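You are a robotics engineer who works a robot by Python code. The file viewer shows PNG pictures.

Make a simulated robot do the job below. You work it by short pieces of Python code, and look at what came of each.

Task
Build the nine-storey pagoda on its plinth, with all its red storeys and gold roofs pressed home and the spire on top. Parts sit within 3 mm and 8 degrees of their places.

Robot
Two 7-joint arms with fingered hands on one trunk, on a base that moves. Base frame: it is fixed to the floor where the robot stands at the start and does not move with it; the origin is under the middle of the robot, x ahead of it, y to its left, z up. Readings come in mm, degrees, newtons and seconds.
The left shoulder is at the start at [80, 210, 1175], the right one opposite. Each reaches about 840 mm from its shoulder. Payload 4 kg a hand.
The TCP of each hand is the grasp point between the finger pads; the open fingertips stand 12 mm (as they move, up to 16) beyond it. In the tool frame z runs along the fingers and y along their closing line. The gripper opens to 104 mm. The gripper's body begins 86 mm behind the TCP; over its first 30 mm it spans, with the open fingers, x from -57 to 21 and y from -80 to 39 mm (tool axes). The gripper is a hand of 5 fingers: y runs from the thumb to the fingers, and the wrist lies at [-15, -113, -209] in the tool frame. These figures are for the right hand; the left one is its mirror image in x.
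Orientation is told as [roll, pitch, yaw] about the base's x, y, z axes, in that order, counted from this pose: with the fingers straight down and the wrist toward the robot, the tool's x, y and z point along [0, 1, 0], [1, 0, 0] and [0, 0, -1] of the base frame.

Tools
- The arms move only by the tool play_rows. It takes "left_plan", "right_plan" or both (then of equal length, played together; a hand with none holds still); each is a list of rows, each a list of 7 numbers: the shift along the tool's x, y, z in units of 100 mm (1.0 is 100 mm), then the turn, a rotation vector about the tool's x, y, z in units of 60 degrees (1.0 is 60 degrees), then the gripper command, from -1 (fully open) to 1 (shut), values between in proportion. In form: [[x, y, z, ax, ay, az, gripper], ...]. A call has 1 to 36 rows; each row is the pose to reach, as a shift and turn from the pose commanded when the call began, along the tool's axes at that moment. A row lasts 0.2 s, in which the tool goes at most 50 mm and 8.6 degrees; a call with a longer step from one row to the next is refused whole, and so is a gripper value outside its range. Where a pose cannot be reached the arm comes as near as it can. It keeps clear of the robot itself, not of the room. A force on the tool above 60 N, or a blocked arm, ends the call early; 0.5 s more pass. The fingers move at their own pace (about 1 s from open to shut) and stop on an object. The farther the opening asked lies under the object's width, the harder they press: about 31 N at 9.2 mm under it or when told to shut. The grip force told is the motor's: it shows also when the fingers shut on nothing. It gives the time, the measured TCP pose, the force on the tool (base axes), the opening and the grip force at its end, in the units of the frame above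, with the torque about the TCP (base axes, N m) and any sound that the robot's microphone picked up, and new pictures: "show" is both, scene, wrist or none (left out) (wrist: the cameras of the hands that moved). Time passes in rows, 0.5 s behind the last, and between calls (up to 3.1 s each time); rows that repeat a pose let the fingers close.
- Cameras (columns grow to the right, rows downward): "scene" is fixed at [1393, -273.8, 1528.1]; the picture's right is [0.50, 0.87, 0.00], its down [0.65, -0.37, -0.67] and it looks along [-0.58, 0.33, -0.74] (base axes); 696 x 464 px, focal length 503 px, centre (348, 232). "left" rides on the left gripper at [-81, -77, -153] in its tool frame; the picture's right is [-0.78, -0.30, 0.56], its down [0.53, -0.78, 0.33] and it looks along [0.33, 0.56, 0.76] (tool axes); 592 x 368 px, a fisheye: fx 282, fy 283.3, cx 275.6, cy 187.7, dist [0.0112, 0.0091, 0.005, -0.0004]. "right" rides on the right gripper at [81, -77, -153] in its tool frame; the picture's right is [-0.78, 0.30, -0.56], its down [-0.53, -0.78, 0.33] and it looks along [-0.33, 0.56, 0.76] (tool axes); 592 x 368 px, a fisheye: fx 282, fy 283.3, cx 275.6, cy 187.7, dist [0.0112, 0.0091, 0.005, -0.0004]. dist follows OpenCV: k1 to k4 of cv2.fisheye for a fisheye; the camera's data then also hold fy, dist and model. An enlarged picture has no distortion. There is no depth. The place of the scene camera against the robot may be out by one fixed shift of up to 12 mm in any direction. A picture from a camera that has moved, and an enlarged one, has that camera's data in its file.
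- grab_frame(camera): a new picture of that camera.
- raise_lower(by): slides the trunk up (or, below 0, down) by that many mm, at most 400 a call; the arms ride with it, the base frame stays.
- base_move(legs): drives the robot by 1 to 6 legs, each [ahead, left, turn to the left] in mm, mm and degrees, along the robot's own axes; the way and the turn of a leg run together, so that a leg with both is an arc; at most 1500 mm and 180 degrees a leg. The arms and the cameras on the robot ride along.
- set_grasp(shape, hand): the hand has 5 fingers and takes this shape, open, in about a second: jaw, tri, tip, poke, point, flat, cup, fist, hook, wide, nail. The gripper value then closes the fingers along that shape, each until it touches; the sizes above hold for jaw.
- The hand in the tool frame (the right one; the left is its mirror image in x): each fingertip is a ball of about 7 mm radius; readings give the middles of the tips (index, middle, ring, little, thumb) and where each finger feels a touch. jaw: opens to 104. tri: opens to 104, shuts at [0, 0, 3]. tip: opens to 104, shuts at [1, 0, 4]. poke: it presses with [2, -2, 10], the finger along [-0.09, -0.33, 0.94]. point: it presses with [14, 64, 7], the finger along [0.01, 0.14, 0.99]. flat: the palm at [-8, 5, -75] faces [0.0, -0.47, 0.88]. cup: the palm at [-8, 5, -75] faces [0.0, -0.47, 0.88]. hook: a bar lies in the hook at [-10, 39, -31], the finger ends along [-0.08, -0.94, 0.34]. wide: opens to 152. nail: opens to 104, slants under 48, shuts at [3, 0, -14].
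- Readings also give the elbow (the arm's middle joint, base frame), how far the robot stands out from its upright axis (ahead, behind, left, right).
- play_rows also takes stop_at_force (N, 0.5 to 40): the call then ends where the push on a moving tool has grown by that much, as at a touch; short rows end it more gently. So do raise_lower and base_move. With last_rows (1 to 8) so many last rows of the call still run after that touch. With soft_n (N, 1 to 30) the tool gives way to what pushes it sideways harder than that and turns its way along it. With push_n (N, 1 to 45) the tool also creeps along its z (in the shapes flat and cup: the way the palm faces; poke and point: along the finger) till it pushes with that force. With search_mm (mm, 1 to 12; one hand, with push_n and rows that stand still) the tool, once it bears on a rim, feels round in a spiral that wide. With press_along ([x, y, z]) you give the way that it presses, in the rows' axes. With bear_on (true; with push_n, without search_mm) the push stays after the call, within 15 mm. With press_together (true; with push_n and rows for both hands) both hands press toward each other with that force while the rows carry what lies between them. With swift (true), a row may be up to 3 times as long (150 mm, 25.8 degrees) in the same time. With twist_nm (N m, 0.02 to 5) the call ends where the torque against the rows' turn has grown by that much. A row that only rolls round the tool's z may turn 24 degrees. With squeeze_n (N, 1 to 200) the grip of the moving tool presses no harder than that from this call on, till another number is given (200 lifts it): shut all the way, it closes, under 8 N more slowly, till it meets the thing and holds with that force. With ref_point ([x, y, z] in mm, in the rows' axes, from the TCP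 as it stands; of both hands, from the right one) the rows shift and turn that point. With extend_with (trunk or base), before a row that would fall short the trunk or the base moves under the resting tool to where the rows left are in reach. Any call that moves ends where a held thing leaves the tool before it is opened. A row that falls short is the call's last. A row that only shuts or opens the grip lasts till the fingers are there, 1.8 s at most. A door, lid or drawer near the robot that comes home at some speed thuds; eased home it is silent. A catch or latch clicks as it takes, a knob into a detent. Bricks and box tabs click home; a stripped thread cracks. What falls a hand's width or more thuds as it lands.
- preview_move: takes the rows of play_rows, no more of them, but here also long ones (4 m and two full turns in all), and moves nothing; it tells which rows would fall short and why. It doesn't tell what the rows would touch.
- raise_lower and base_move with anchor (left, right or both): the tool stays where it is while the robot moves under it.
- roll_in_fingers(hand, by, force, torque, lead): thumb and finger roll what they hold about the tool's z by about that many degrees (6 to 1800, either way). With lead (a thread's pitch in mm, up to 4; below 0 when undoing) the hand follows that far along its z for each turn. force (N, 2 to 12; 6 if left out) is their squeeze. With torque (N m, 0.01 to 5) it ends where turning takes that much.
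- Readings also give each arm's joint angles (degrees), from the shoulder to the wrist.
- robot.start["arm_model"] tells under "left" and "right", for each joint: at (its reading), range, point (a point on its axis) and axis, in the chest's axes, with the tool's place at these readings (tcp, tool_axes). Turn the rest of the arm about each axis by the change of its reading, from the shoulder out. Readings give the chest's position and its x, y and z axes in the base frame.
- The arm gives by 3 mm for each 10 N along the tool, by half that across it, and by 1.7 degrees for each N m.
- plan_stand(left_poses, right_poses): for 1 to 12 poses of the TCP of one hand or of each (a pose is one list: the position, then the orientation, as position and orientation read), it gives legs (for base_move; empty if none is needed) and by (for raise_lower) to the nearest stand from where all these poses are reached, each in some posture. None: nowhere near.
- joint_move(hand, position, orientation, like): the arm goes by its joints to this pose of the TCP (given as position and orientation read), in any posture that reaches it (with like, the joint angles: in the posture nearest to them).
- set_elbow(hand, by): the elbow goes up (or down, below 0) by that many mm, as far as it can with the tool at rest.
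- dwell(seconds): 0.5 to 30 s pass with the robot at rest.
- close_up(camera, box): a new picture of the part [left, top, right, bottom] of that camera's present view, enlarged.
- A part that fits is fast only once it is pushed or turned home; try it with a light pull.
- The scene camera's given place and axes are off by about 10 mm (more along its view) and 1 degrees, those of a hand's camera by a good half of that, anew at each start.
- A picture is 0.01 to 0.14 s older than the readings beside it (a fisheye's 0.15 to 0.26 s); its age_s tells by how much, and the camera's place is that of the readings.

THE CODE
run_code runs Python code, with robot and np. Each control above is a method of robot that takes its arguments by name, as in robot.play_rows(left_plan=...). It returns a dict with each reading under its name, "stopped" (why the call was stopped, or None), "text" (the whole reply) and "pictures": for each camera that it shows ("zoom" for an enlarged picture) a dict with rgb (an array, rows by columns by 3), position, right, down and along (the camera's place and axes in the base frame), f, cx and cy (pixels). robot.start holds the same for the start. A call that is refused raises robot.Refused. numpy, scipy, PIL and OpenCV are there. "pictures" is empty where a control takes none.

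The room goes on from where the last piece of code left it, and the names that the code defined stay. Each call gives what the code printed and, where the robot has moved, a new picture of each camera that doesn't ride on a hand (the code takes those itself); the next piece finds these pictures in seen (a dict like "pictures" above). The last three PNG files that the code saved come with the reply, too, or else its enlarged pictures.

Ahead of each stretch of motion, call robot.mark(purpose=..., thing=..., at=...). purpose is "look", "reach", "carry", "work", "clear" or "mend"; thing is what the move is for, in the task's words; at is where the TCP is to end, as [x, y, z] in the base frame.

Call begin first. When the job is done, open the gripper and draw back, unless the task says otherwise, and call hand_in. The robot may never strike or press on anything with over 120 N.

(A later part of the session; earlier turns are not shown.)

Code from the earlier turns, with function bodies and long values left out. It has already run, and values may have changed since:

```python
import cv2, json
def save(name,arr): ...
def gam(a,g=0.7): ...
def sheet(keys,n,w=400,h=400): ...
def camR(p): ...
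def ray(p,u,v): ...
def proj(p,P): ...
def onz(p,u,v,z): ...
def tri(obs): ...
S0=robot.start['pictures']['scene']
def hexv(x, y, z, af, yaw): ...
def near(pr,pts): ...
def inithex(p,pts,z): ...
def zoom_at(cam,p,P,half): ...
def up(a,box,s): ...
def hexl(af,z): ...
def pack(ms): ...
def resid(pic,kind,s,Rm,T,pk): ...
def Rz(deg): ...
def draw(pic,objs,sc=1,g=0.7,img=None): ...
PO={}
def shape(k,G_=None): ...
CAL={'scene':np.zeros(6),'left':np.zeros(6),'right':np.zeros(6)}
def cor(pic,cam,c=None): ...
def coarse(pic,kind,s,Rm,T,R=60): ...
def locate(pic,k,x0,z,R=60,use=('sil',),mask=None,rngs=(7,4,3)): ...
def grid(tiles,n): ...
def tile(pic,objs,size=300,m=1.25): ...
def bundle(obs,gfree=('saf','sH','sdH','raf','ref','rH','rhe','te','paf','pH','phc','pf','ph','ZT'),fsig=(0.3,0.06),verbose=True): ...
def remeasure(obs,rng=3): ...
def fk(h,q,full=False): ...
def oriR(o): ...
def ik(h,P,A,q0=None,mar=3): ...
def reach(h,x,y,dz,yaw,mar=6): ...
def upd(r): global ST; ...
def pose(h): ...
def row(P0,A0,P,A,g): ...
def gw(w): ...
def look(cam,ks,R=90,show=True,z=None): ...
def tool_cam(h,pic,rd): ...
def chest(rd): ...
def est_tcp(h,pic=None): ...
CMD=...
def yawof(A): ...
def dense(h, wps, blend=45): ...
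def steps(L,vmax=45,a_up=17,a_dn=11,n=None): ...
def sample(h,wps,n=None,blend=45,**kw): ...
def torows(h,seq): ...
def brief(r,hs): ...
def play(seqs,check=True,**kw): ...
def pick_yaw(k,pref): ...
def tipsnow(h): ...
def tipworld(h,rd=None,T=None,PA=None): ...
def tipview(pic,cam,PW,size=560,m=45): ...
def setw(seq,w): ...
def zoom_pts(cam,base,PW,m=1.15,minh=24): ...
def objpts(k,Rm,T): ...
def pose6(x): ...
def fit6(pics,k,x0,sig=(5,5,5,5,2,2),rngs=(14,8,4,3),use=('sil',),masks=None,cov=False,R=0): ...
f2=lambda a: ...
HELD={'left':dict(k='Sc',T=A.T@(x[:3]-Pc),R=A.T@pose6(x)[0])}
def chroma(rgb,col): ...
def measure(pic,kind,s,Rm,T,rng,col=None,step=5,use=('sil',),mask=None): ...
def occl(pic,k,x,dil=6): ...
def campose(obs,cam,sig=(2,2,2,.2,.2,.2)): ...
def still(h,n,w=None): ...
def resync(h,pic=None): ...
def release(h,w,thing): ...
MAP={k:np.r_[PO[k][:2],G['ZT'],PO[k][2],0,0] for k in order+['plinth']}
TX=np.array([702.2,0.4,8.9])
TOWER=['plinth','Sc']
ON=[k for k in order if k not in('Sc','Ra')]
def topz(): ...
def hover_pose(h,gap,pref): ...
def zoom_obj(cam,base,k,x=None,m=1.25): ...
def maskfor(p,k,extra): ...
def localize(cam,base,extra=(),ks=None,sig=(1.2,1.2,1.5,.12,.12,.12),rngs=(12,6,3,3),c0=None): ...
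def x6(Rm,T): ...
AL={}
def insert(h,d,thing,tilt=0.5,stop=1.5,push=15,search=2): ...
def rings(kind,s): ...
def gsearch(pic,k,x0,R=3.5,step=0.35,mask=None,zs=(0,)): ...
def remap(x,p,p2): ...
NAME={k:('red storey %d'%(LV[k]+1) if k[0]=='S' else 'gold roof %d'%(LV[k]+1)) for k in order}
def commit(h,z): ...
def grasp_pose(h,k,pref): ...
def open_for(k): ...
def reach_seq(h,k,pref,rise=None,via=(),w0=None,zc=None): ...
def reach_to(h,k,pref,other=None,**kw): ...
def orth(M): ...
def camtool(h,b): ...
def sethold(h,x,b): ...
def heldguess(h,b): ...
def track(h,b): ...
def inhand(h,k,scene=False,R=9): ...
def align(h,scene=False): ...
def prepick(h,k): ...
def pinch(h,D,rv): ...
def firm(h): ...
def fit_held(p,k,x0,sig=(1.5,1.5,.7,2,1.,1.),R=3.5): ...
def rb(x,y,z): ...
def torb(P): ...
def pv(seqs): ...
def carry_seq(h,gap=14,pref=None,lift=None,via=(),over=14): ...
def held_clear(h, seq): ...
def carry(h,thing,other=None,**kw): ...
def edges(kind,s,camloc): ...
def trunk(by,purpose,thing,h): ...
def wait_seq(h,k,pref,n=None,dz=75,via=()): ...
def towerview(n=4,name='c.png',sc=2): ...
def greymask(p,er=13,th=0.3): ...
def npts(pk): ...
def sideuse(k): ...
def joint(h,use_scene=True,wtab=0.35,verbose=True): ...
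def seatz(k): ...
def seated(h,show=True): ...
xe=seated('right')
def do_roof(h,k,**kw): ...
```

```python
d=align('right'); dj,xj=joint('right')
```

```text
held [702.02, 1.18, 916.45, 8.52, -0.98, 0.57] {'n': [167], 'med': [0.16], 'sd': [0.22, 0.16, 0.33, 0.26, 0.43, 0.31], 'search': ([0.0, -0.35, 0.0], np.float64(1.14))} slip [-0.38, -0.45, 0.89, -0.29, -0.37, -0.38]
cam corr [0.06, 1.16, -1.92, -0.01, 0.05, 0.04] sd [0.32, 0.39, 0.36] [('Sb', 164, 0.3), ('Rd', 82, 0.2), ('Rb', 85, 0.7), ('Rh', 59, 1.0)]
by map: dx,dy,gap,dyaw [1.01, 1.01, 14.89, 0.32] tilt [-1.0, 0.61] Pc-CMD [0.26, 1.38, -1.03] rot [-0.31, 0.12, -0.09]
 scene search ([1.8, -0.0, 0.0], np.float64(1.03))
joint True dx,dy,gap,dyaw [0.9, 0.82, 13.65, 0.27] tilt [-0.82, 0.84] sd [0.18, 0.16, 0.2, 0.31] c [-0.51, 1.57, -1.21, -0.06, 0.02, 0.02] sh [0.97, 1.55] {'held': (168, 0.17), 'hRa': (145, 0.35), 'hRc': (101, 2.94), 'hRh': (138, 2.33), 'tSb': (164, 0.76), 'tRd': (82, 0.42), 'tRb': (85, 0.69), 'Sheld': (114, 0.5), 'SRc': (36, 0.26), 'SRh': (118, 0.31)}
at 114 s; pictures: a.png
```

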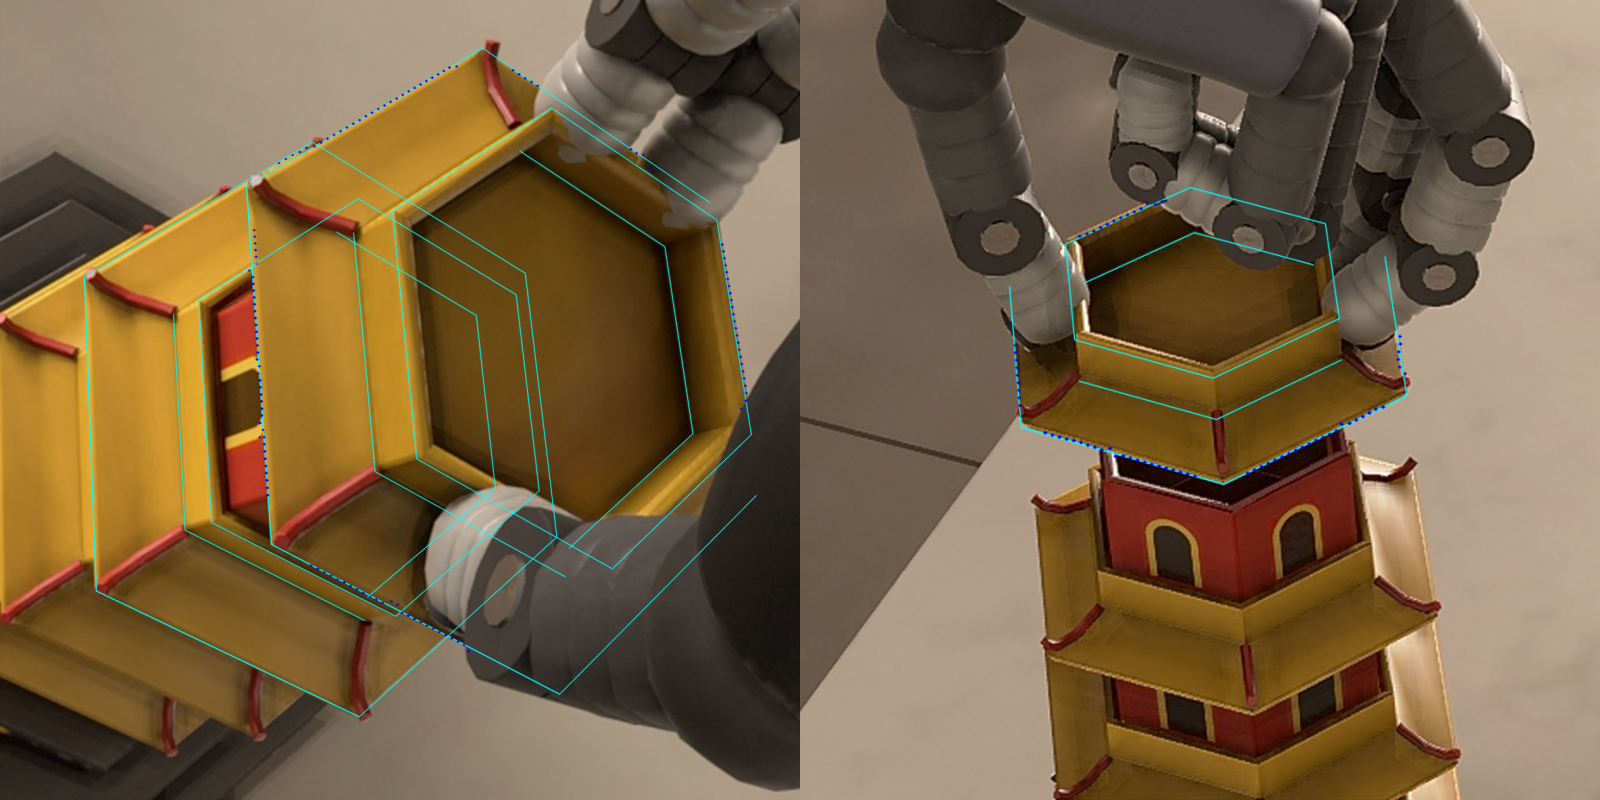

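```python
AL['x']=(xj+AL['x'])/2; d=0.6*dj+0.4*d
r=insert('right',d,NAME['Rg'],tilt=0.3)
```

```text
t 115.1 stopped None []
  right [700.1, 2.9, 929.5] [0.1, -0.2, 69.5] cmd [702.1   0.2 931.1] F [-0.2, 0.3, -0.1] T [0.02, 0.01, 0.02] w 38.8 gf 19.5 tips [[8.9, 27.2, 3.3], [-8.6, 27.2, 3.8], [-1.3, -30.1, 2.9]] q [-24.0, -1.0, -18.3, 127.2, -7.8, -89.6, 10.0] elb [639.7, -339.8, 948.8]
  | right_touch: [[8.1, 22.8, 3.8], [-9.4, 23.5, 5.6], -, -, [-1.3, -24.6, 3.5]]
  | right joints allow a turn about the tool's z of: [50.0, -240.0]
t 117.0 stopped stopped in row 1 (right hand): it sank and bears again, or is held from two sides; the commanded pose is now the measured one [('heard', 'snap')]
  right [701.9, 1.7, 923.2] [-0.3, -0.9, 69.1] cmd [702.1   0.2 931.1] F [-1.1, -1.5, 3.2] T [-0.06, 0.02, 0.0] w 39.2 gf 19.6 tips [[9.0, 25.6, 3.8], [-9.4, 27.0, 2.8], [-1.3, -30.1, 2.9]] q [-24.2, -2.5, -18.5, 126.7, -8.8, -87.1, 10.1] elb [637.1, -346.2, 945.9]
  | left_mean force: [-0.1, -0.09, 0.24]
  | right_mean force: [0.24, -0.41, 6.62]
  | right_touch: [[8.8, 20.9, 4.4], [-9.1, 22.6, 4.6], -, -, [-1.4, -25.1, 3.3]]
  | right joints allow a turn about the tool's z of: [50.0, -240.0]
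  | the right tool went since the first touch: [0.5, 0.3, -0.4]
  | heard: snap
  | stopped in row 1 (right hand): it sank and bears again, or is held from two sides; the commanded pose is now the measured one
sank 6.3
at 117 s; pictures: scene
```

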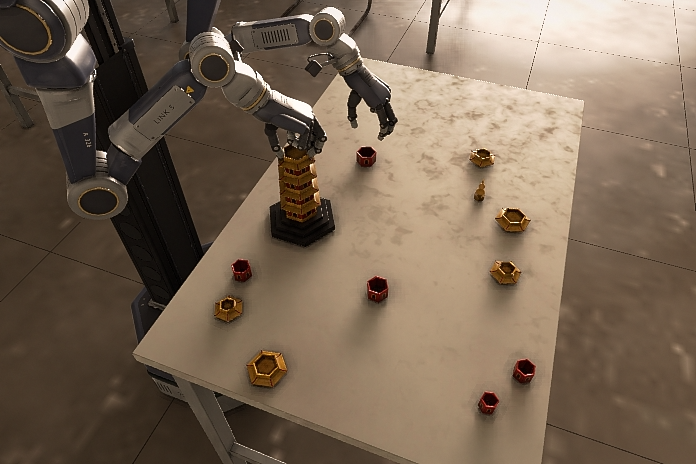

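```python
xe=seated('right')
```

```text
cam corr [-0.48, 1.52, -2.9, 0.31, -0.11, 0.0] sd [0.39, 0.56, 0.49] [('Sb', 89, 0.7), ('Rd', 83, 0.2), ('Rb', 51, 2.2), ('Rh', 40, 0.6)]
seated free [701.5, 0.0, 900.73, 9.85, -0.28, 0.27] [0.11] | on axis z 899.74 [0.9] depth 2.85 | TCP [701.0, 2.0, 923.73] map [700.39, 1.26, 925.66]
at 117 s; pictures: c.png
```

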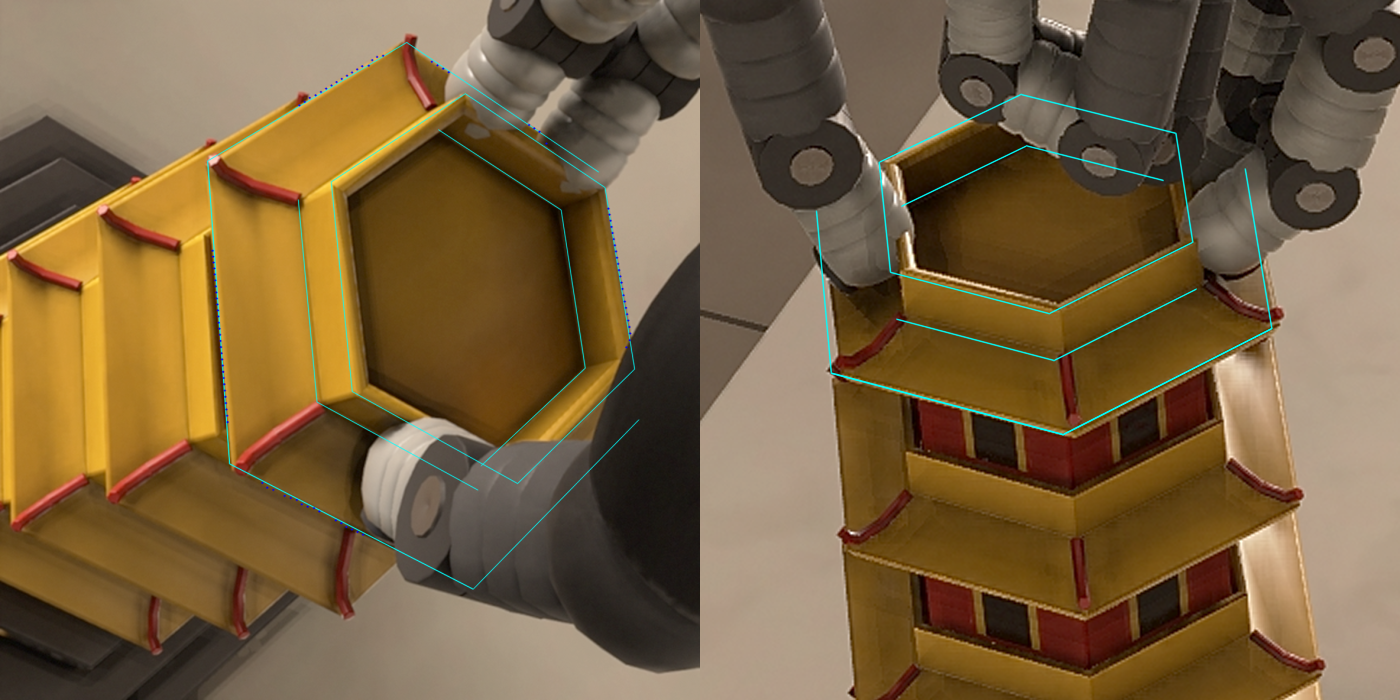

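```python
commit('right',xe[2])
release('right',56,NAME['Rg'])
P,A,w=CMD['right']; Ap=oriR([0,0,55])
sr=setw(sample('right',[([P[0],P[1],P[2]+42],oriR([0,0,yawof(A)]),0),(rb(400,-130,960),Ap,0),(rb(480,-240,895),Ap,0)]),56)
b=robot.grab_frame(camera='left')['pictures']['left']; Pc,A_=camtool('left',b); c,obs,_=localize('left',b,ks=ON); Pm=Pc+cor(b,'left',CAL['left']+c)['position']-cor(b,'left')['position']; print('left in map',Pm,CMD['left'][0],track('left',b))
CMD['left'][0]=Pm; CMD['left'][1]=orth(A_+CMD['left'][1])
Pg,Ag=grasp_pose('left','Sb',30); wl=CMD['left'][2]
sl=setw(sample('left',[(Pg+[0,0,30],Ag,0),(Pg,Ag,0)],n=len(sr)-1,a_up=5,a_dn=3),wl)+[(Pg,Ag,wl),(Pg,Ag,0)]
ON.remove('Sb'); robot.mark(purpose='reach',thing=NAME['Sb'],at=Pg.tolist())
r=play({'left':sl,'right':sr},squeeze_n=20)
x=inhand('left','Sb')
seq,hov=carry_seq('left',lift=880,via=[rb(360,120,968)]); print(pv({'left':seq}),held_clear('left',seq),hov)
zt=towerview(7,'a.png',sc=2)
```

```text
t 119.4 stopped None []
  right [702.0, 1.6, 923.5] [-0.5, -0.8, 69.1] cmd [700.4   1.3 925.7] F [1.2, 1.2, 0.3] T [0.02, 0.01, -0.01] w 55.2 gf 0.0 tips [[9.0, 34.1, 3.9], [-9.1, 35.2, 4.2], [-0.1, -35.3, 3.2]] q [-24.2, -2.5, -18.6, 126.7, -9.0, -87.3, 10.1] elb [637.1, -346.2, 945.9]
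  | left_mean force: [-0.09, 0.22, -0.1]
  | right_mean force: [-0.25, -0.27, 0.52]
  | right joints allow a turn about the tool's z of: [50.0, -240.0]
cam corr [0.87, -0.22, 1.07, -0.0, -0.06, -0.03] sd [0.45, 0.36, 0.31] [('Sb', 230, 0.4), ('Rd', 112, 1.0)]
left in map [603.5 227.4 825.5] [602.6 225.5 828.8] ('Pc-CMD', [0.22, 1.99, -2.02], 'rot', [0.18, -0.05, -0.14])
t 123.3 stopped None []
  left [602.4, 226.3, 756.9] [0.1, -0.1, 29.1] cmd [602.6 225.5 753.8] F [0.2, 0.1, 1.2] T [-0.02, 0.04, 0.03] w 37.4 gf 19.6 tips [[-8.8, 25.0, 4.2], [9.0, 24.9, 3.8], [0.2, -27.3, 2.7]] q [-7.2, -15.0, 18.1, 101.6, 20.2, -53.1, -26.5] elb [301.4, -47.3, 960.5]
  right [975.7, -81.3, 891.3] [-0.1, -0.2, 55.4] cmd [974.8 -82.2 895. ] F [-0.6, 0.0, 0.2] T [-0.01, 0.02, -0.04] w 55.2 gf 0.1 tips [[9.0, 34.1, 3.9], [-9.1, 35.2, 4.2], [-0.1, -35.3, 3.2]] q [7.1, 12.9, 8.1, 104.1, 16.5, -84.2, -28.2] elb [684.5, -286.2, 949.1]
  | left_touch: [[-9.5, 19.5, 4.1], [8.6, 20.7, 3.6], -, -, [0.2, -22.0, 2.1]]
  | left joints allow a turn about the tool's z of: [110.0, -130.0]
  | right joints allow a turn about the tool's z of: [210.0, -180.0]
in hand Sb [602.08, 226.39, 727.93, 29.16, 0.58, 0.92] {'n': [137], 'med': [0.35], 'sd': [0.1, 0.14, 0.23, 0.35, 0.67, 0.41]} moved [-0.55, 0.87, 1.55, -0.12, 0.58, 0.92] ([0.0, 1.5, 0.0], np.float64(1.25))
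 tool T [1.03, -0.16, 28.09] Pc-CMD [0.13, -0.04, 2.24] rot [0.19, 0.08, -0.06]
every row is in reach 14.0 [702.5  -0.6 960.8]
at 123 s; pictures: scene, b.png, a.png
```

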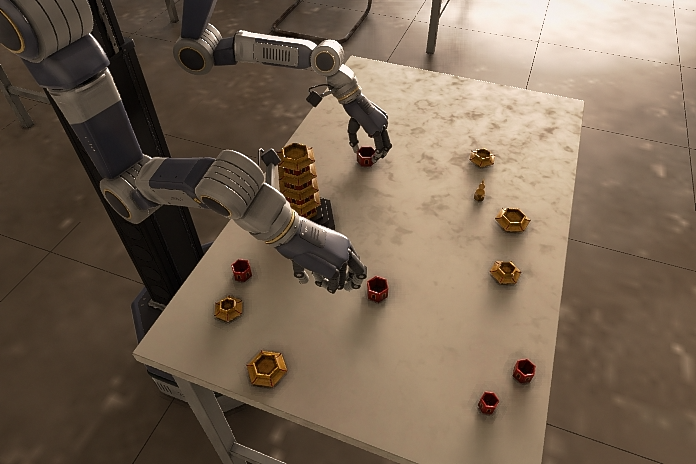

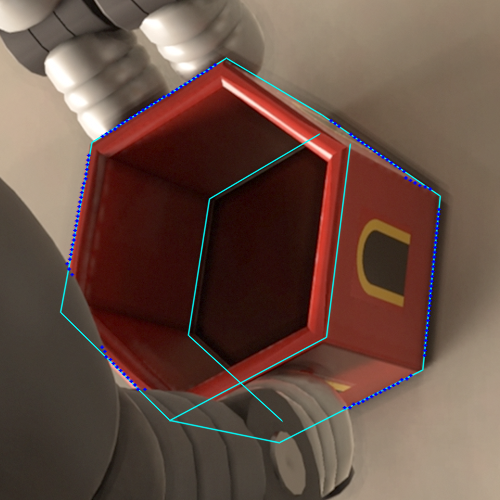

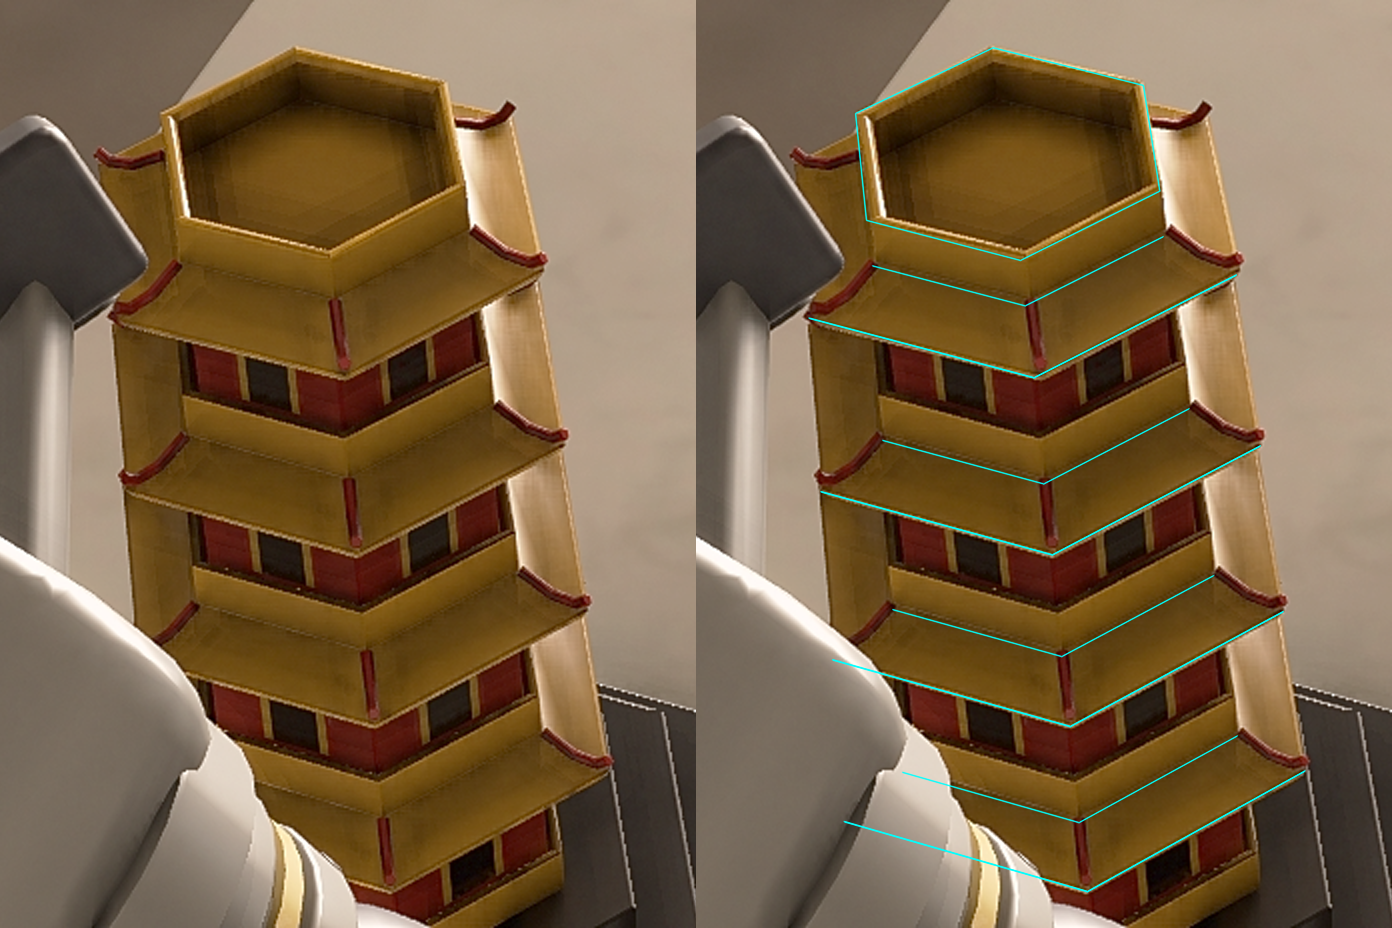

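```python
def survey(zt=None,ks=None):
    ks=ks or [t for t in TOWER if t[0]=='R']; out={}
    for t in ks:
        z=zoom_pts('scene',S0,objpts(t,*pose6(MAP[t]))); ps=cor(z,'scene'); m=maskfor(ps,t,[])|greymask(ps,7)
        x,pks,st=fit6([ps],t,MAP[t],sig=(3,3,.02,3,.02,.02),rngs=(4,3,3),use=('sil','any'),masks=[m]); out[t]=x
        v=ps['position'][:2]-TX[:2]; v/=np.linalg.norm(v); dd=x[:2]-PO['plinth'][:2]
        print(t,f2(x[:4]),'toward cam',round(dd@v,2),'right',round(dd@[-v[1],v[0]],2),st['n'],st['med'],st['sd'][3])
    return out
sv=survey()
z=zoom_pts('scene',S0,objpts('plinth',*pose6(MAP['plinth']))); ps=cor(z,'scene'); print(fit6([ps],'plinth',MAP['plinth'],sig=(3,3,.02,3,.02,.02),rngs=(4,3),masks=[maskfor(ps,'plinth',[])])[::2])
```

```text
Ra [702.85, 0.45, 785.5, 8.8] toward cam 0.53 right 0.28 [58] [0.21] 0.77
Rc [702.89, 0.34, 823.9, 8.82] toward cam 0.61 right 0.19 [94] [0.17] 0.62
Rh [703.09, 0.28, 861.7, 8.79] toward cam 0.82 right 0.21 [94] [0.2] 0.64
Rg [703.17, 0.25, 898.59, 10.2] toward cam 0.9 right 0.22 [107] [0.31] 0.66
(array([702.2,   0.4, 726.4,   8.9,   0. ,   0. ]), {'n': [0], 'med': [None], 'sd': [3.0, 3.0, 0.02, 3.0, 0.02, 0.02]})
at 123 s; pictures: 609_zoom.png, 610_zoom.png, 611_zoom.png
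```

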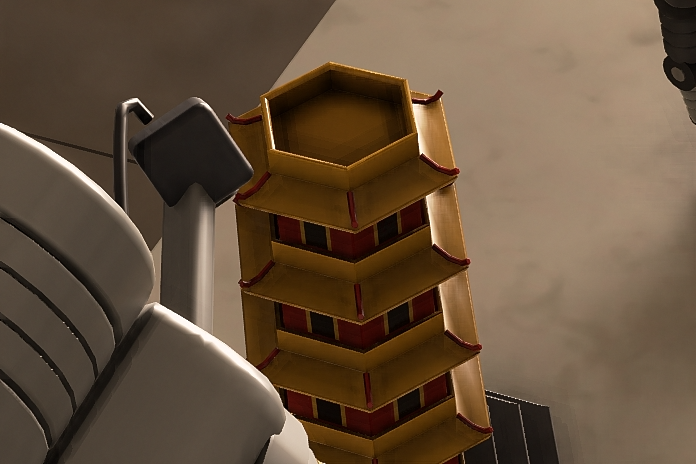

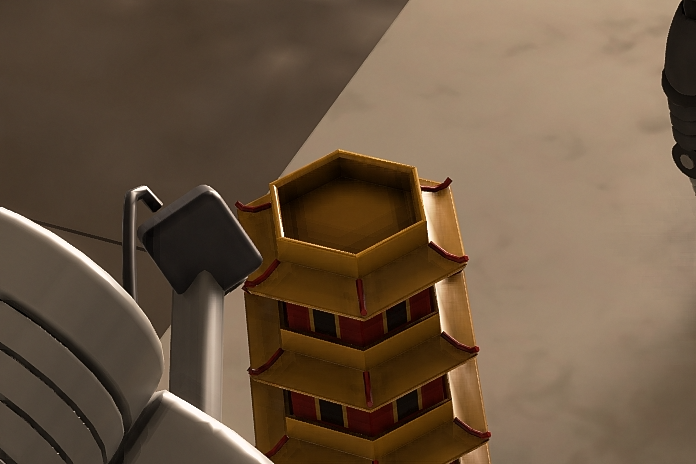

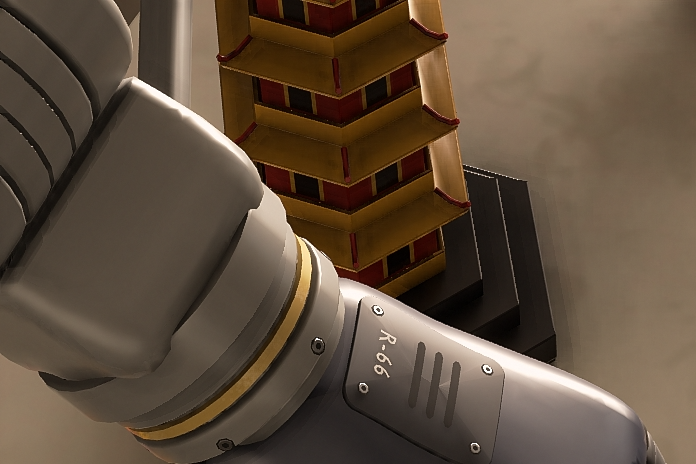

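```python
MAP['Rg'][3]=10.0; MAP['Rg'][0]=702.4; MAP['Sg'][3]=9.4; TX[:]=[702.4,0.4,9.6]
r=carry('left',NAME['Sb'],lift=880,via=[rb(360,120,968)])
```

```text
hover [702.7  -0.6 960.8] clear 14.0
t 126.4 stopped None []
  left [702.1, 0.1, 962.1] [-0.1, 0.1, 9.5] cmd [702.7  -0.6 960.8] F [0.1, -0.5, 0.6] T [0.01, 0.01, 0.0] w 34.6 gf 20.2 tips [[-8.6, 23.9, 3.8], [9.1, 23.6, 4.0], [0.2, -27.3, 2.7]] q [-35.2, 6.3, -8.8, 129.3, -7.6, -99.3, 10.6] elb [390.1, 13.2, 945.1]
  | left_touch: [[-9.1, 20.0, 3.9], [9.2, 19.9, 4.4], -, -, [-0.2, -21.9, 3.2]]
  | left joints allow a turn about the tool's z of: [240.0, -40.0]
at 126 s; pictures: scene
```

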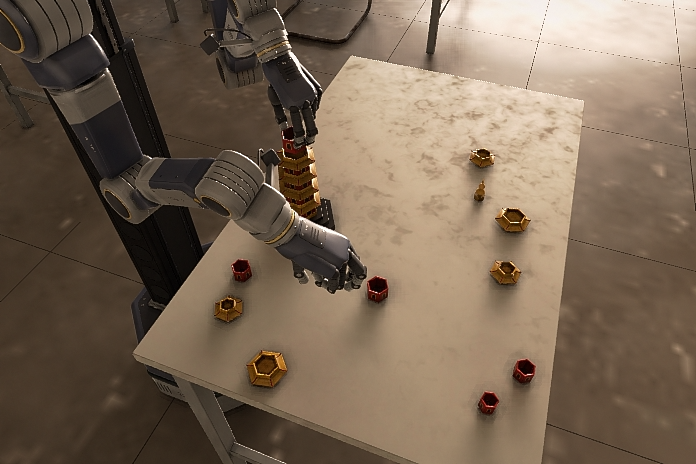

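```python
d=align('left'); dj,xj=joint('left')
```

```text
held [702.66, -0.34, 931.87, 9.63, -0.77, 1.35] {'n': [147], 'med': [0.55], 'sd': [0.13, 0.15, 0.26, 0.46, 0.32, 0.32], 'search': ([1.05, 0.35, 0.0], np.float64(1.35))} slip [0.61, 0.0, 0.47, 0.21, -1.39, 0.55]
cam corr [-0.58, -1.21, -1.23, 0.1, -0.03, 0.02] sd [0.23, 0.26, 0.2] [('Se', 107, 0.1), ('Ri', 120, 0.2), ('Sf', 162, 0.3), ('Sh', 62, 0.2), ('Si', 62, 0.2), ('Rf', 154, 0.4), ('Rh', 19, 1.0), ('Rg', 69, 1.1)]
by map: dx,dy,gap,dyaw [-0.41, 1.27, 14.73, -0.1] tilt [-0.79, 1.43] Pc-CMD [-0.29, -0.73, -1.27] rot [-0.04, 0.13, -0.17]
 scene search ([0.6, 1.2, 0.0], np.float64(1.08))
joint True dx,dy,gap,dyaw [-0.21, 1.53, 14.41, 0.18] tilt [-1.28, 0.5] sd [0.16, 0.15, 0.21, 0.54] c [0.22, -0.82, -1.38, 0.04, 0.06, 0.04] sh [1.25, 1.4] {'held': (145, 0.62), 'hRa': (118, 0.39), 'hRc': (84, 0.88), 'hRh': (85, 1.53), 'hRg': (103, 1.19), 'tSe': (107, 0.47), 'tRi': (120, 0.3), 'tSf': (162, 0.29), 'tSh': (62, 0.97), 'tSi': (62, 0.78), 'tRf': (154, 0.49), 'Sheld': (68, 0.73), 'SRh': (116, 0.38), 'SRg': (104, 0.45)}
at 126 s; pictures: a.png
```

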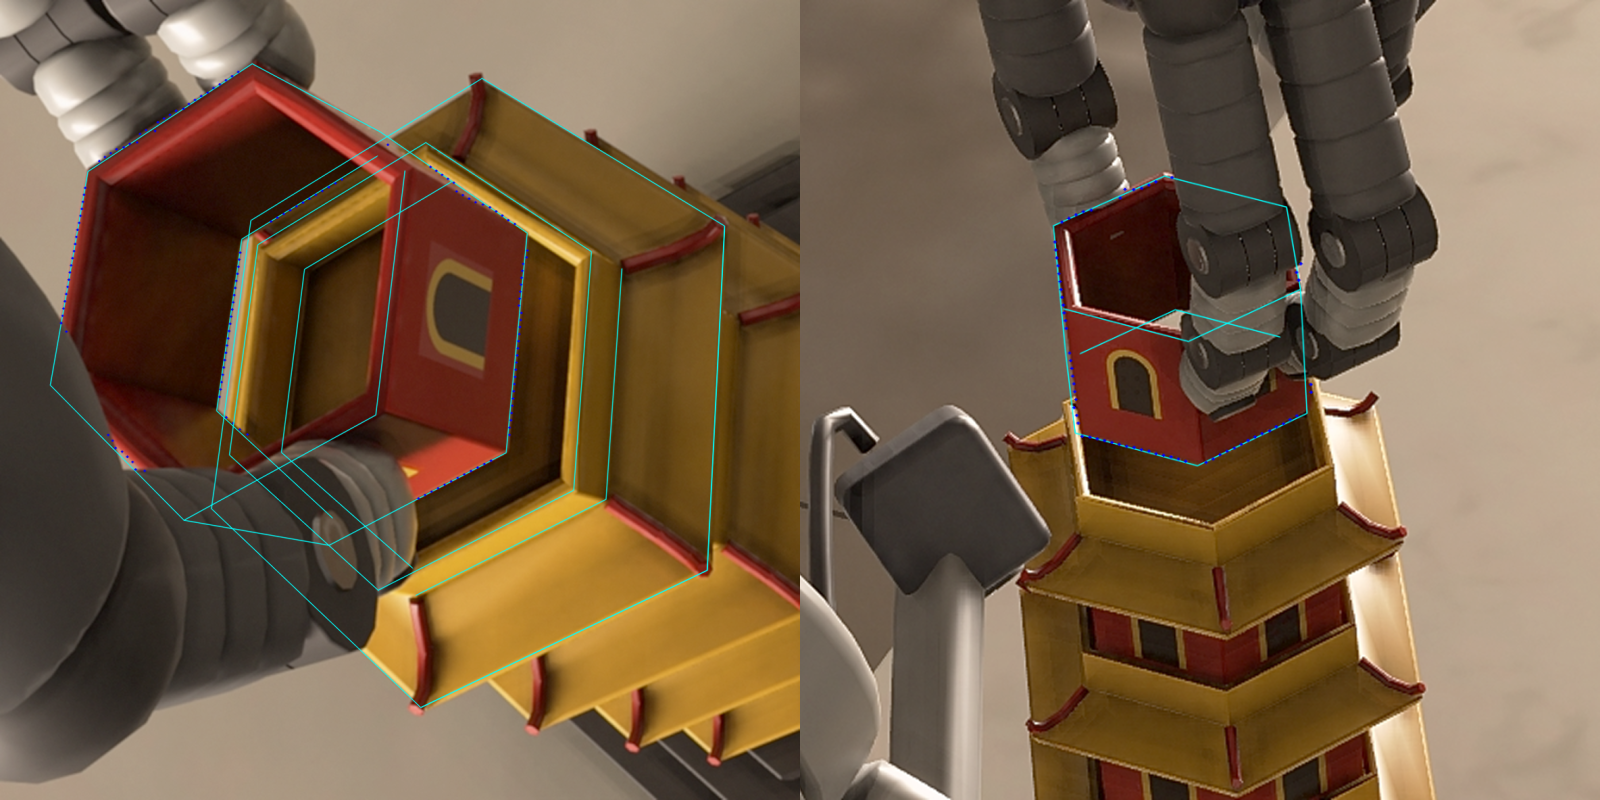

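```python
AL['x']=(xj+AL['x'])/2; d=0.6*dj+0.4*d
r=insert('left',d,NAME['Sb'],tilt=0.3)
```

```text
t 127.4 stopped None []
  left [701.2, -0.6, 950.8] [0.3, -0.1, 9.5] cmd [702.3   0.7 947.7] F [0.4, -0.5, -1.0] T [-0.05, 0.01, -0.04] w 34.4 gf 20.3 tips [[-7.7, 23.9, 3.4], [9.1, 23.6, 4.0], [1.1, -26.9, 2.9]] q [-35.1, 3.4, -8.9, 128.6, -8.3, -95.6, 10.5] elb [378.0, 11.7, 944.7]
  | left_touch: [[-8.2, 19.8, 3.6], [9.5, 20.0, 4.1], -, -, [0.5, -22.2, 3.1]]
  | left joints allow a turn about the tool's z of: [240.0, -50.0]
t 131.0 stopped stopped in row 1 (left hand): it sank and bears again, or is held from two sides; the commanded pose is now the measured one [('heard', 'snap')]
  left [702.5, -0.9, 940.5] [0.1, -0.3, 10.2] cmd [702.3   0.7 947.7] F [-1.0, -0.1, 3.7] T [0.01, 0.05, -0.03] w 34.0 gf 19.7 tips [[-7.8, 23.6, 4.3], [9.1, 23.6, 4.0], [1.1, -26.9, 2.9]] q [-35.0, 1.5, -9.2, 127.6, -8.9, -92.7, 11.6] elb [365.4, 11.5, 944.3]
  | left_mean force: [-0.63, 0.49, 5.9]
  | left_touch: [[-7.4, 20.0, 4.1], [9.2, 19.8, 4.4], -, -, [0.8, -22.4, 3.3]]
  | right_mean force: [0.09, -0.16, 0.08]
  | left joints allow a turn about the tool's z of: [240.0, -50.0]
  | the left tool went since the first touch: [-0.8, -0.5, -8.1]
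  | heard: snap
  | stopped in row 1 (left hand): it sank and bears again, or is held from two sides; the commanded pose is now the measured one
sank 10.3
at 131 s; pictures: scene
```

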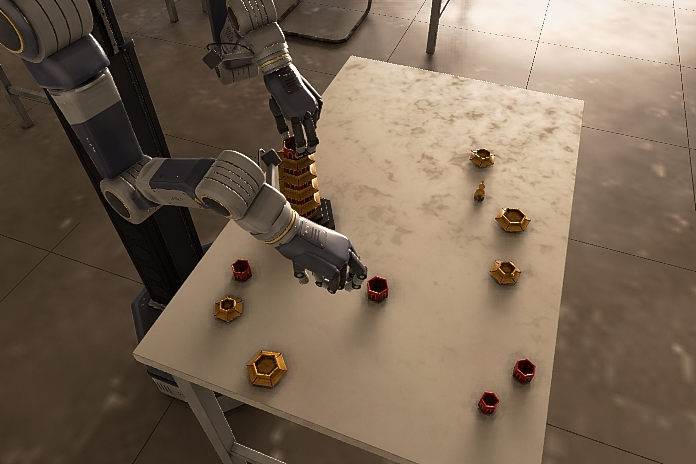

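```python
xe=seated('left')
```

```text
cam corr [-0.37, 1.68, 0.07, 0.01, -0.06, -0.07] sd [0.24, 0.25, 0.19] [('Se', 112, 0.1), ('Ri', 137, 0.6), ('Sf', 173, 0.2), ('Sh', 64, 0.3), ('Si', 64, 0.4), ('Rf', 159, 0.6), ('Rh', 22, 1.9), ('Rg', 41, 0.7)]
seated free [702.99, 0.8, 910.23, 9.19, 0.14, 0.44] [0.48] | on axis z 910.89 [1.01] depth 7.78 | TCP [702.39, -1.76, 940.03] map [702.68, -0.75, 937.67]
at 131 s; pictures: c.png
```

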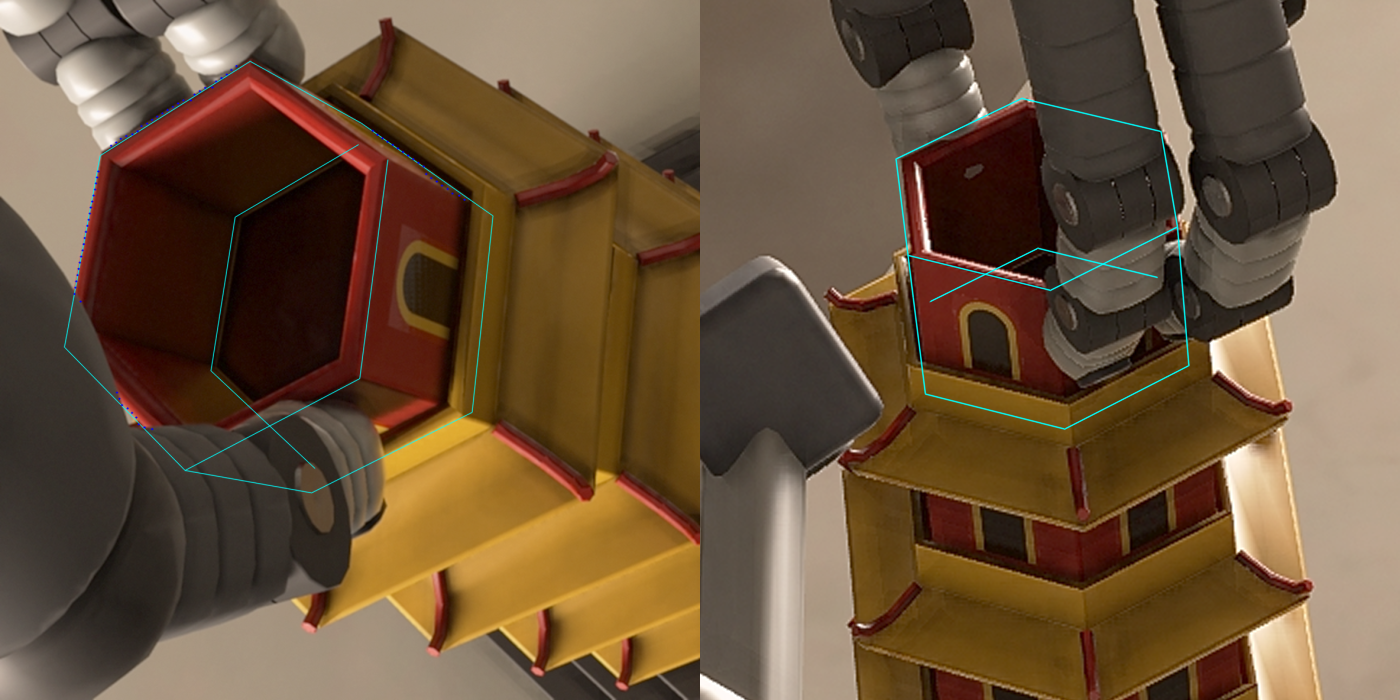

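```python
commit('left',xe[2])
release('left',55,NAME['Sb'])
Pg,Ag=grasp_pose('left','Rd',30); P,A,w=CMD['left']; ON.remove('Rd')
end=Pg+[0,0,15+115]
seq=setw(sample('left',[([P[0],P[1],P[2]+42],oriR([0,0,yawof(A)]),0),(rb(430,45,975),Ag,0),(end,Ag,0)]),55)
robot.mark(purpose='reach',thing=NAME['Rd'],at=Pg.tolist())
r=play({'left':seq})
print(tipsnow('right')); r=trunk(-115,'reach',NAME['Rd'],'left')
```

```text
t 132.9 stopped None []
  left [702.9, -2.4, 939.8] [0.2, -0.2, 10.2] cmd [702.7  -0.8 937.7] F [0.6, 0.4, 0.3] T [0.01, 0.01, -0.01] w 54.7 gf 0.3 tips [[-8.9, 33.8, 4.1], [8.4, 34.2, 4.0], [-0.1, -35.4, 3.0]] q [-35.2, 1.4, -9.3, 127.5, -9.1, -92.6, 11.8] elb [367.3, 9.6, 945.1]
  | left_mean force: [-0.51, 0.32, 0.62]
  | right_mean force: [0.02, -0.04, -0.18]
  | left joints allow a turn about the tool's z of: [240.0, -50.0]
t 136.4 stopped None []
  left [935.7, 396.8, 881.7] [0.2, 0.0, 25.3] cmd [936.2 396.5 881.3] F [0.2, -0.9, 0.3] T [-0.01, 0.01, -0.01] w 54.7 gf 0.1 tips [[-8.9, 33.8, 4.1], [8.4, 34.2, 4.0], [-0.1, -35.4, 3.0]] q [-2.4, 66.4, 6.4, 17.5, 5.1, -47.9, -18.5] elb [592.6, 166.8, 1106.1]
  | left joints allow a turn about the tool's z of: [10.0, -40.0]
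[[  8.   36.1   7. ]
 [ -9.4  37.3   7. ]
 [-25.7  -5.  -53. ]
 [-37.6  -6.4 -59. ]
 [ -1.1 -34.4   7. ]]
t 138.4 stopped None []
  left [936.2, 395.6, 768.1] [0.2, -0.1, 25.3] cmd [936.2 396.5 766.3] F [-0.7, 0.0, 0.1] T [0.01, -0.02, 0.01] w 54.7 gf 0.1 tips [[-8.9, 33.8, 4.1], [8.4, 34.2, 4.0], [-0.1, -35.4, 3.0]] q [-2.5, 66.6, 7.0, 16.8, 4.6, -47.4, -18.6] elb [592.9, 168.5, 993.6]
  right [976.1, -81.5, 778.0] [-0.2, -0.2, 55.4] cmd [974.8 -82.2 780. ] F [-0.9, -0.4, -0.3] T [-0.03, 0.01, 0.04] w 55.2 gf 0.0 tips [[9.0, 34.1, 3.9], [-9.1, 35.2, 4.2], [-0.1, -35.3, 3.2]] q [7.1, 12.7, 8.2, 104.3, 16.6, -84.2, -28.3] elb [684.9, -288.3, 834.8]
chest [453.0, -201.7, 1130.6] [-505.0, 335.0]
at 138 s; pictures: scene
```

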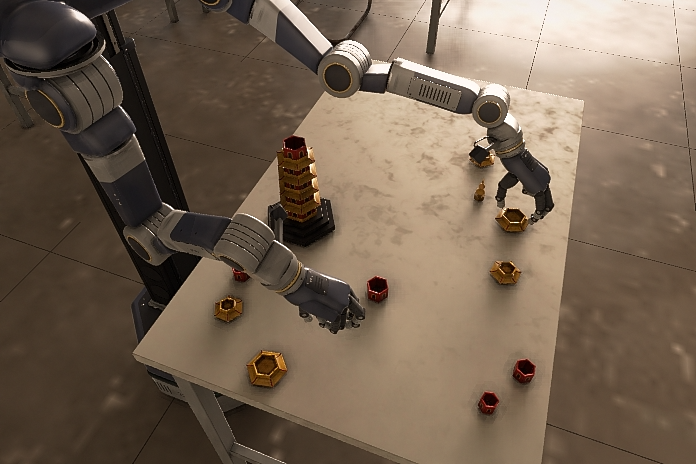

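```python
r=do_roof('left','Rd')
```

```text
cam corr [-1.43, 0.28, 1.91, -0.01, 0.09, -0.01] sd [0.38, 0.49, 0.24] [('Re', 112, 0.1), ('Rd', 129, 0.2)]
roof [936.24, 396.55, 726.37, 25.31, -0.01, 0.0] [0.24] to go [-1.18, -1.1, -14.13] Pc-CMD [0.84, -1.16, -0.13] rot [0.24, 0.0, -0.14] tips [[-9.6, 32.8, 3.3], [9.2, 32.9, 3.3], [0.2, -36.7, 2.3]]
t 141.7 stopped None []
  left [935.1, 394.0, 754.2] [-0.3, -0.2, 25.3] cmd [935.1 395.4 752.1] F [0.0, 0.3, 0.1] T [0.0, 0.02, 0.0] w 35.4 gf 20.0 tips [[-8.6, 25.5, 4.0], [8.2, 24.8, 3.7], [-0.4, -28.2, 3.2]] q [-2.2, 66.2, 7.4, 14.8, 5.3, -45.1, -19.6] elb [594.3, 166.9, 995.7]
  | left_mean force: [-0.01, 0.16, 0.02]
  | left_touch: [[-9.2, 21.2, 4.1], [7.9, 20.6, 5.1], -, -, [0.1, -23.5, 2.7]]
  | right_mean force: [0.14, 0.29, 0.13]
  | left joints allow a turn about the tool's z of: [10.0, -40.0]
in hand Rd [936.03, 393.6, 726.52, 25.14, -0.26, 0.08] {'n': [85], 'med': [0.05], 'sd': [0.25, 0.28, 0.7, 0.36, 0.52, 0.65]} moved [-0.21, -2.95, 0.14, -0.17, -0.25, 0.08] ([0.0, -3.0, 0.0], np.float64(1.07))
 tool T [0.01, 0.23, 24.48] Pc-CMD [0.64, -1.89, -1.14] rot [0.09, -0.28, -0.26]
at 142 s; pictures: scene, b.png
```

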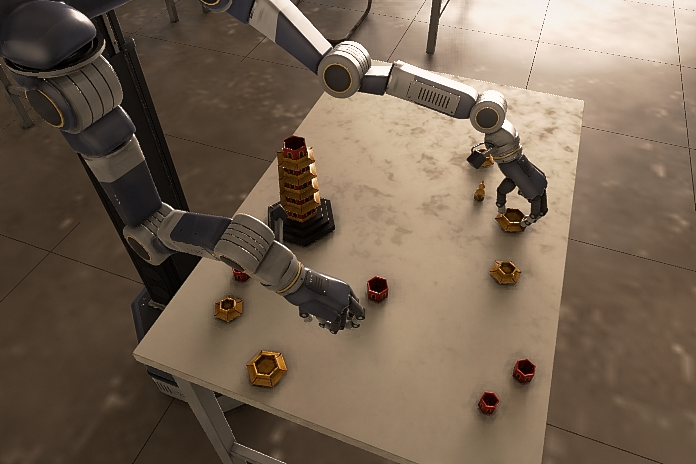

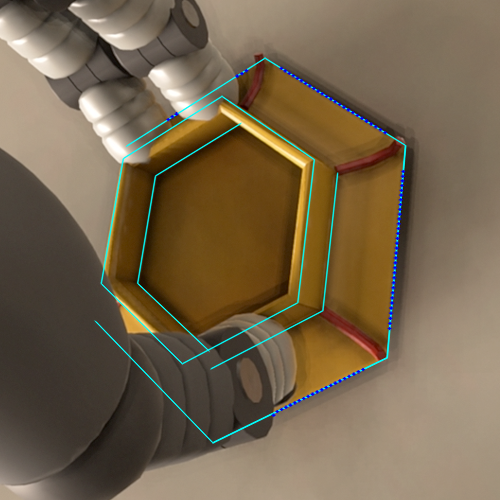

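```python
sv=survey()
assert firm('left')
r=trunk(180,'carry',NAME['Rd'],'left')
r=carry('left',NAME['Rd'],lift=0,via=[rb(450,45,988)])
zz=zoom_at('scene',cor(S0,'scene'),np.r_[PO['spire'][:2],755],38); save('b.png',cv2.resize(gam(zz['rgb'][112:352,228:468]),None,fx=4,fy=4,interpolation=cv2.INTER_CUBIC)); ZSP=zz
```

```text
Ra [702.92, 0.4, 785.5, 8.69] toward cam 0.61 right 0.26 [93] [0.12] 0.62
Rc [702.91, 0.36, 823.9, 8.8] toward cam 0.62 right 0.22 [96] [0.13] 0.61
Rh [703.13, 0.3, 861.7, 8.88] toward cam 0.85 right 0.25 [93] [0.14] 0.62
Rg [703.29, 0.27, 898.59, 10.31] toward cam 1.01 right 0.28 [90] [0.1] 0.64
t 144.4 stopped None []
  left [934.8, 396.2, 932.9] [-0.3, -0.2, 25.3] cmd [935.1 395.4 932.1] F [0.5, -0.2, -0.3] T [0.02, 0.0, 0.02] w 35.4 gf 20.1 tips [[-8.6, 25.5, 4.0], [8.2, 24.8, 3.7], [-0.4, -28.2, 3.2]] q [-2.4, 65.8, 8.0, 15.8, 4.8, -45.7, -19.6] elb [593.5, 167.6, 1169.1]
  right [977.2, -81.5, 955.1] [-0.1, -0.1, 55.4] cmd [974.8 -82.2 960. ] F [0.3, -0.1, 0.2] T [0.0, 0.03, 0.01] w 55.2 gf 0.1 tips [[9.0, 34.1, 3.9], [-9.1, 35.2, 4.2], [-0.1, -35.3, 3.2]] q [7.2, 12.7, 8.1, 104.4, 16.6, -84.3, -28.3] elb [683.1, -288.5, 1008.5]
  | left_touch: [[-9.5, 20.2, 4.6], [7.7, 19.8, 4.4], -, -, [0.0, -22.8, 2.6]]
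chest [452.9, -201.0, 1308.6] [-685.0, 155.0]
hover [702.2   0.4 977.2] clear 14.0
t 148.3 stopped None []
  left [700.8, -1.3, 978.8] [0.2, 0.0, 9.8] cmd [702.2   0.4 977.2] F [-0.1, -1.0, -0.5] T [0.01, -0.01, 0.0] w 35.2 gf 19.9 tips [[-8.6, 25.5, 4.0], [8.2, 24.8, 3.7], [-0.4, -28.2, 3.2]] q [-32.7, -3.3, -10.7, 125.4, -8.8, -85.9, 11.0] elb [341.7, 8.5, 1011.7]
  | left_touch: [[-9.0, 20.1, 4.7], [8.6, 21.1, 3.6], -, -, [0.4, -24.1, 2.4]]
  | left joints allow a turn about the tool's z of: [240.0, -50.0]
at 148 s; pictures: scene, b.png
```

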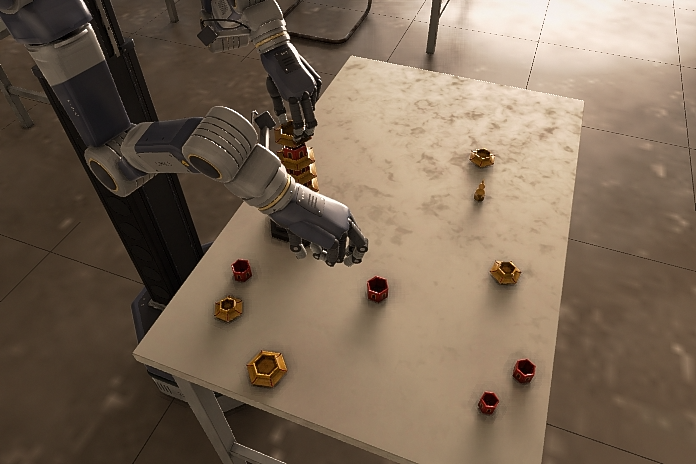

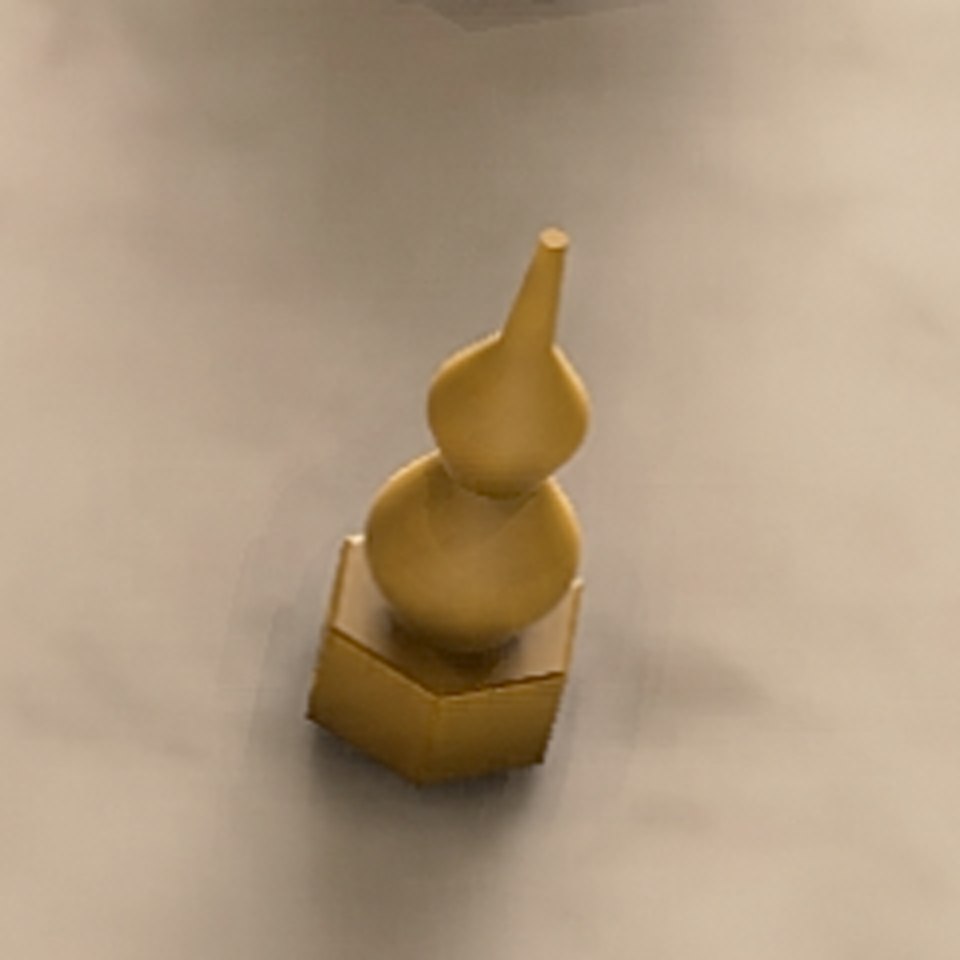

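```python
d=align('left'); dj,xj=joint('left')
```

```text
held [699.86, -0.56, 951.09, 10.46, 2.03, 1.59] {'n': [133], 'med': [0.44], 'sd': [0.26, 0.24, 0.59, 0.3, 0.54, 0.5], 'search': ([0.35, -0.35, 0.0], np.float64(1.2))} slip [0.42, 0.44, -0.56, 0.95, 1.69, 1.09]
cam corr [-0.63, -0.98, 0.03, -0.03, -0.03, 0.05] sd [0.27, 0.26, 0.15] [('Se', 105, 0.2), ('Ri', 119, 0.4), ('Sf', 158, 0.2), ('Rb', 44, 0.5), ('Sh', 62, 0.3), ('Si', 58, 0.4), ('Rf', 151, 0.4), ('Rg', 40, 2.2)]
by map: dx,dy,gap,dyaw [1.51, 0.98, 13.01, -0.87] tilt [1.97, 1.56] Pc-CMD [-2.91, -1.55, -1.03] rot [0.34, 0.11, -0.1]
 scene search ([-1.5, 1.5, 0.0], np.float64(1.06))
joint True dx,dy,gap,dyaw [2.12, 1.49, 12.96, -0.79] tilt [0.06, 1.11] sd [0.21, 0.21, 0.24, 0.42] c [-0.33, -0.58, 0.15, -0.09, 0.0, 0.06] sh [1.16, 1.28] {'held': (135, 0.77), 'hRa': (120, 0.35), 'hRc': (89, 1.04), 'hRh': (95, 1.21), 'hRg': (102, 1.14), 'tSe': (105, 0.28), 'tRi': (119, 0.34), 'tSf': (158, 0.41), 'tRb': (44, 0.34), 'tSh': (62, 0.45), 'tSi': (58, 0.47), 'tRf': (151, 0.27), 'Sheld': (95, 0.52), 'SRh': (19, 0.24), 'SRg': (93, 0.46)}
at 148 s; pictures: a.png
```

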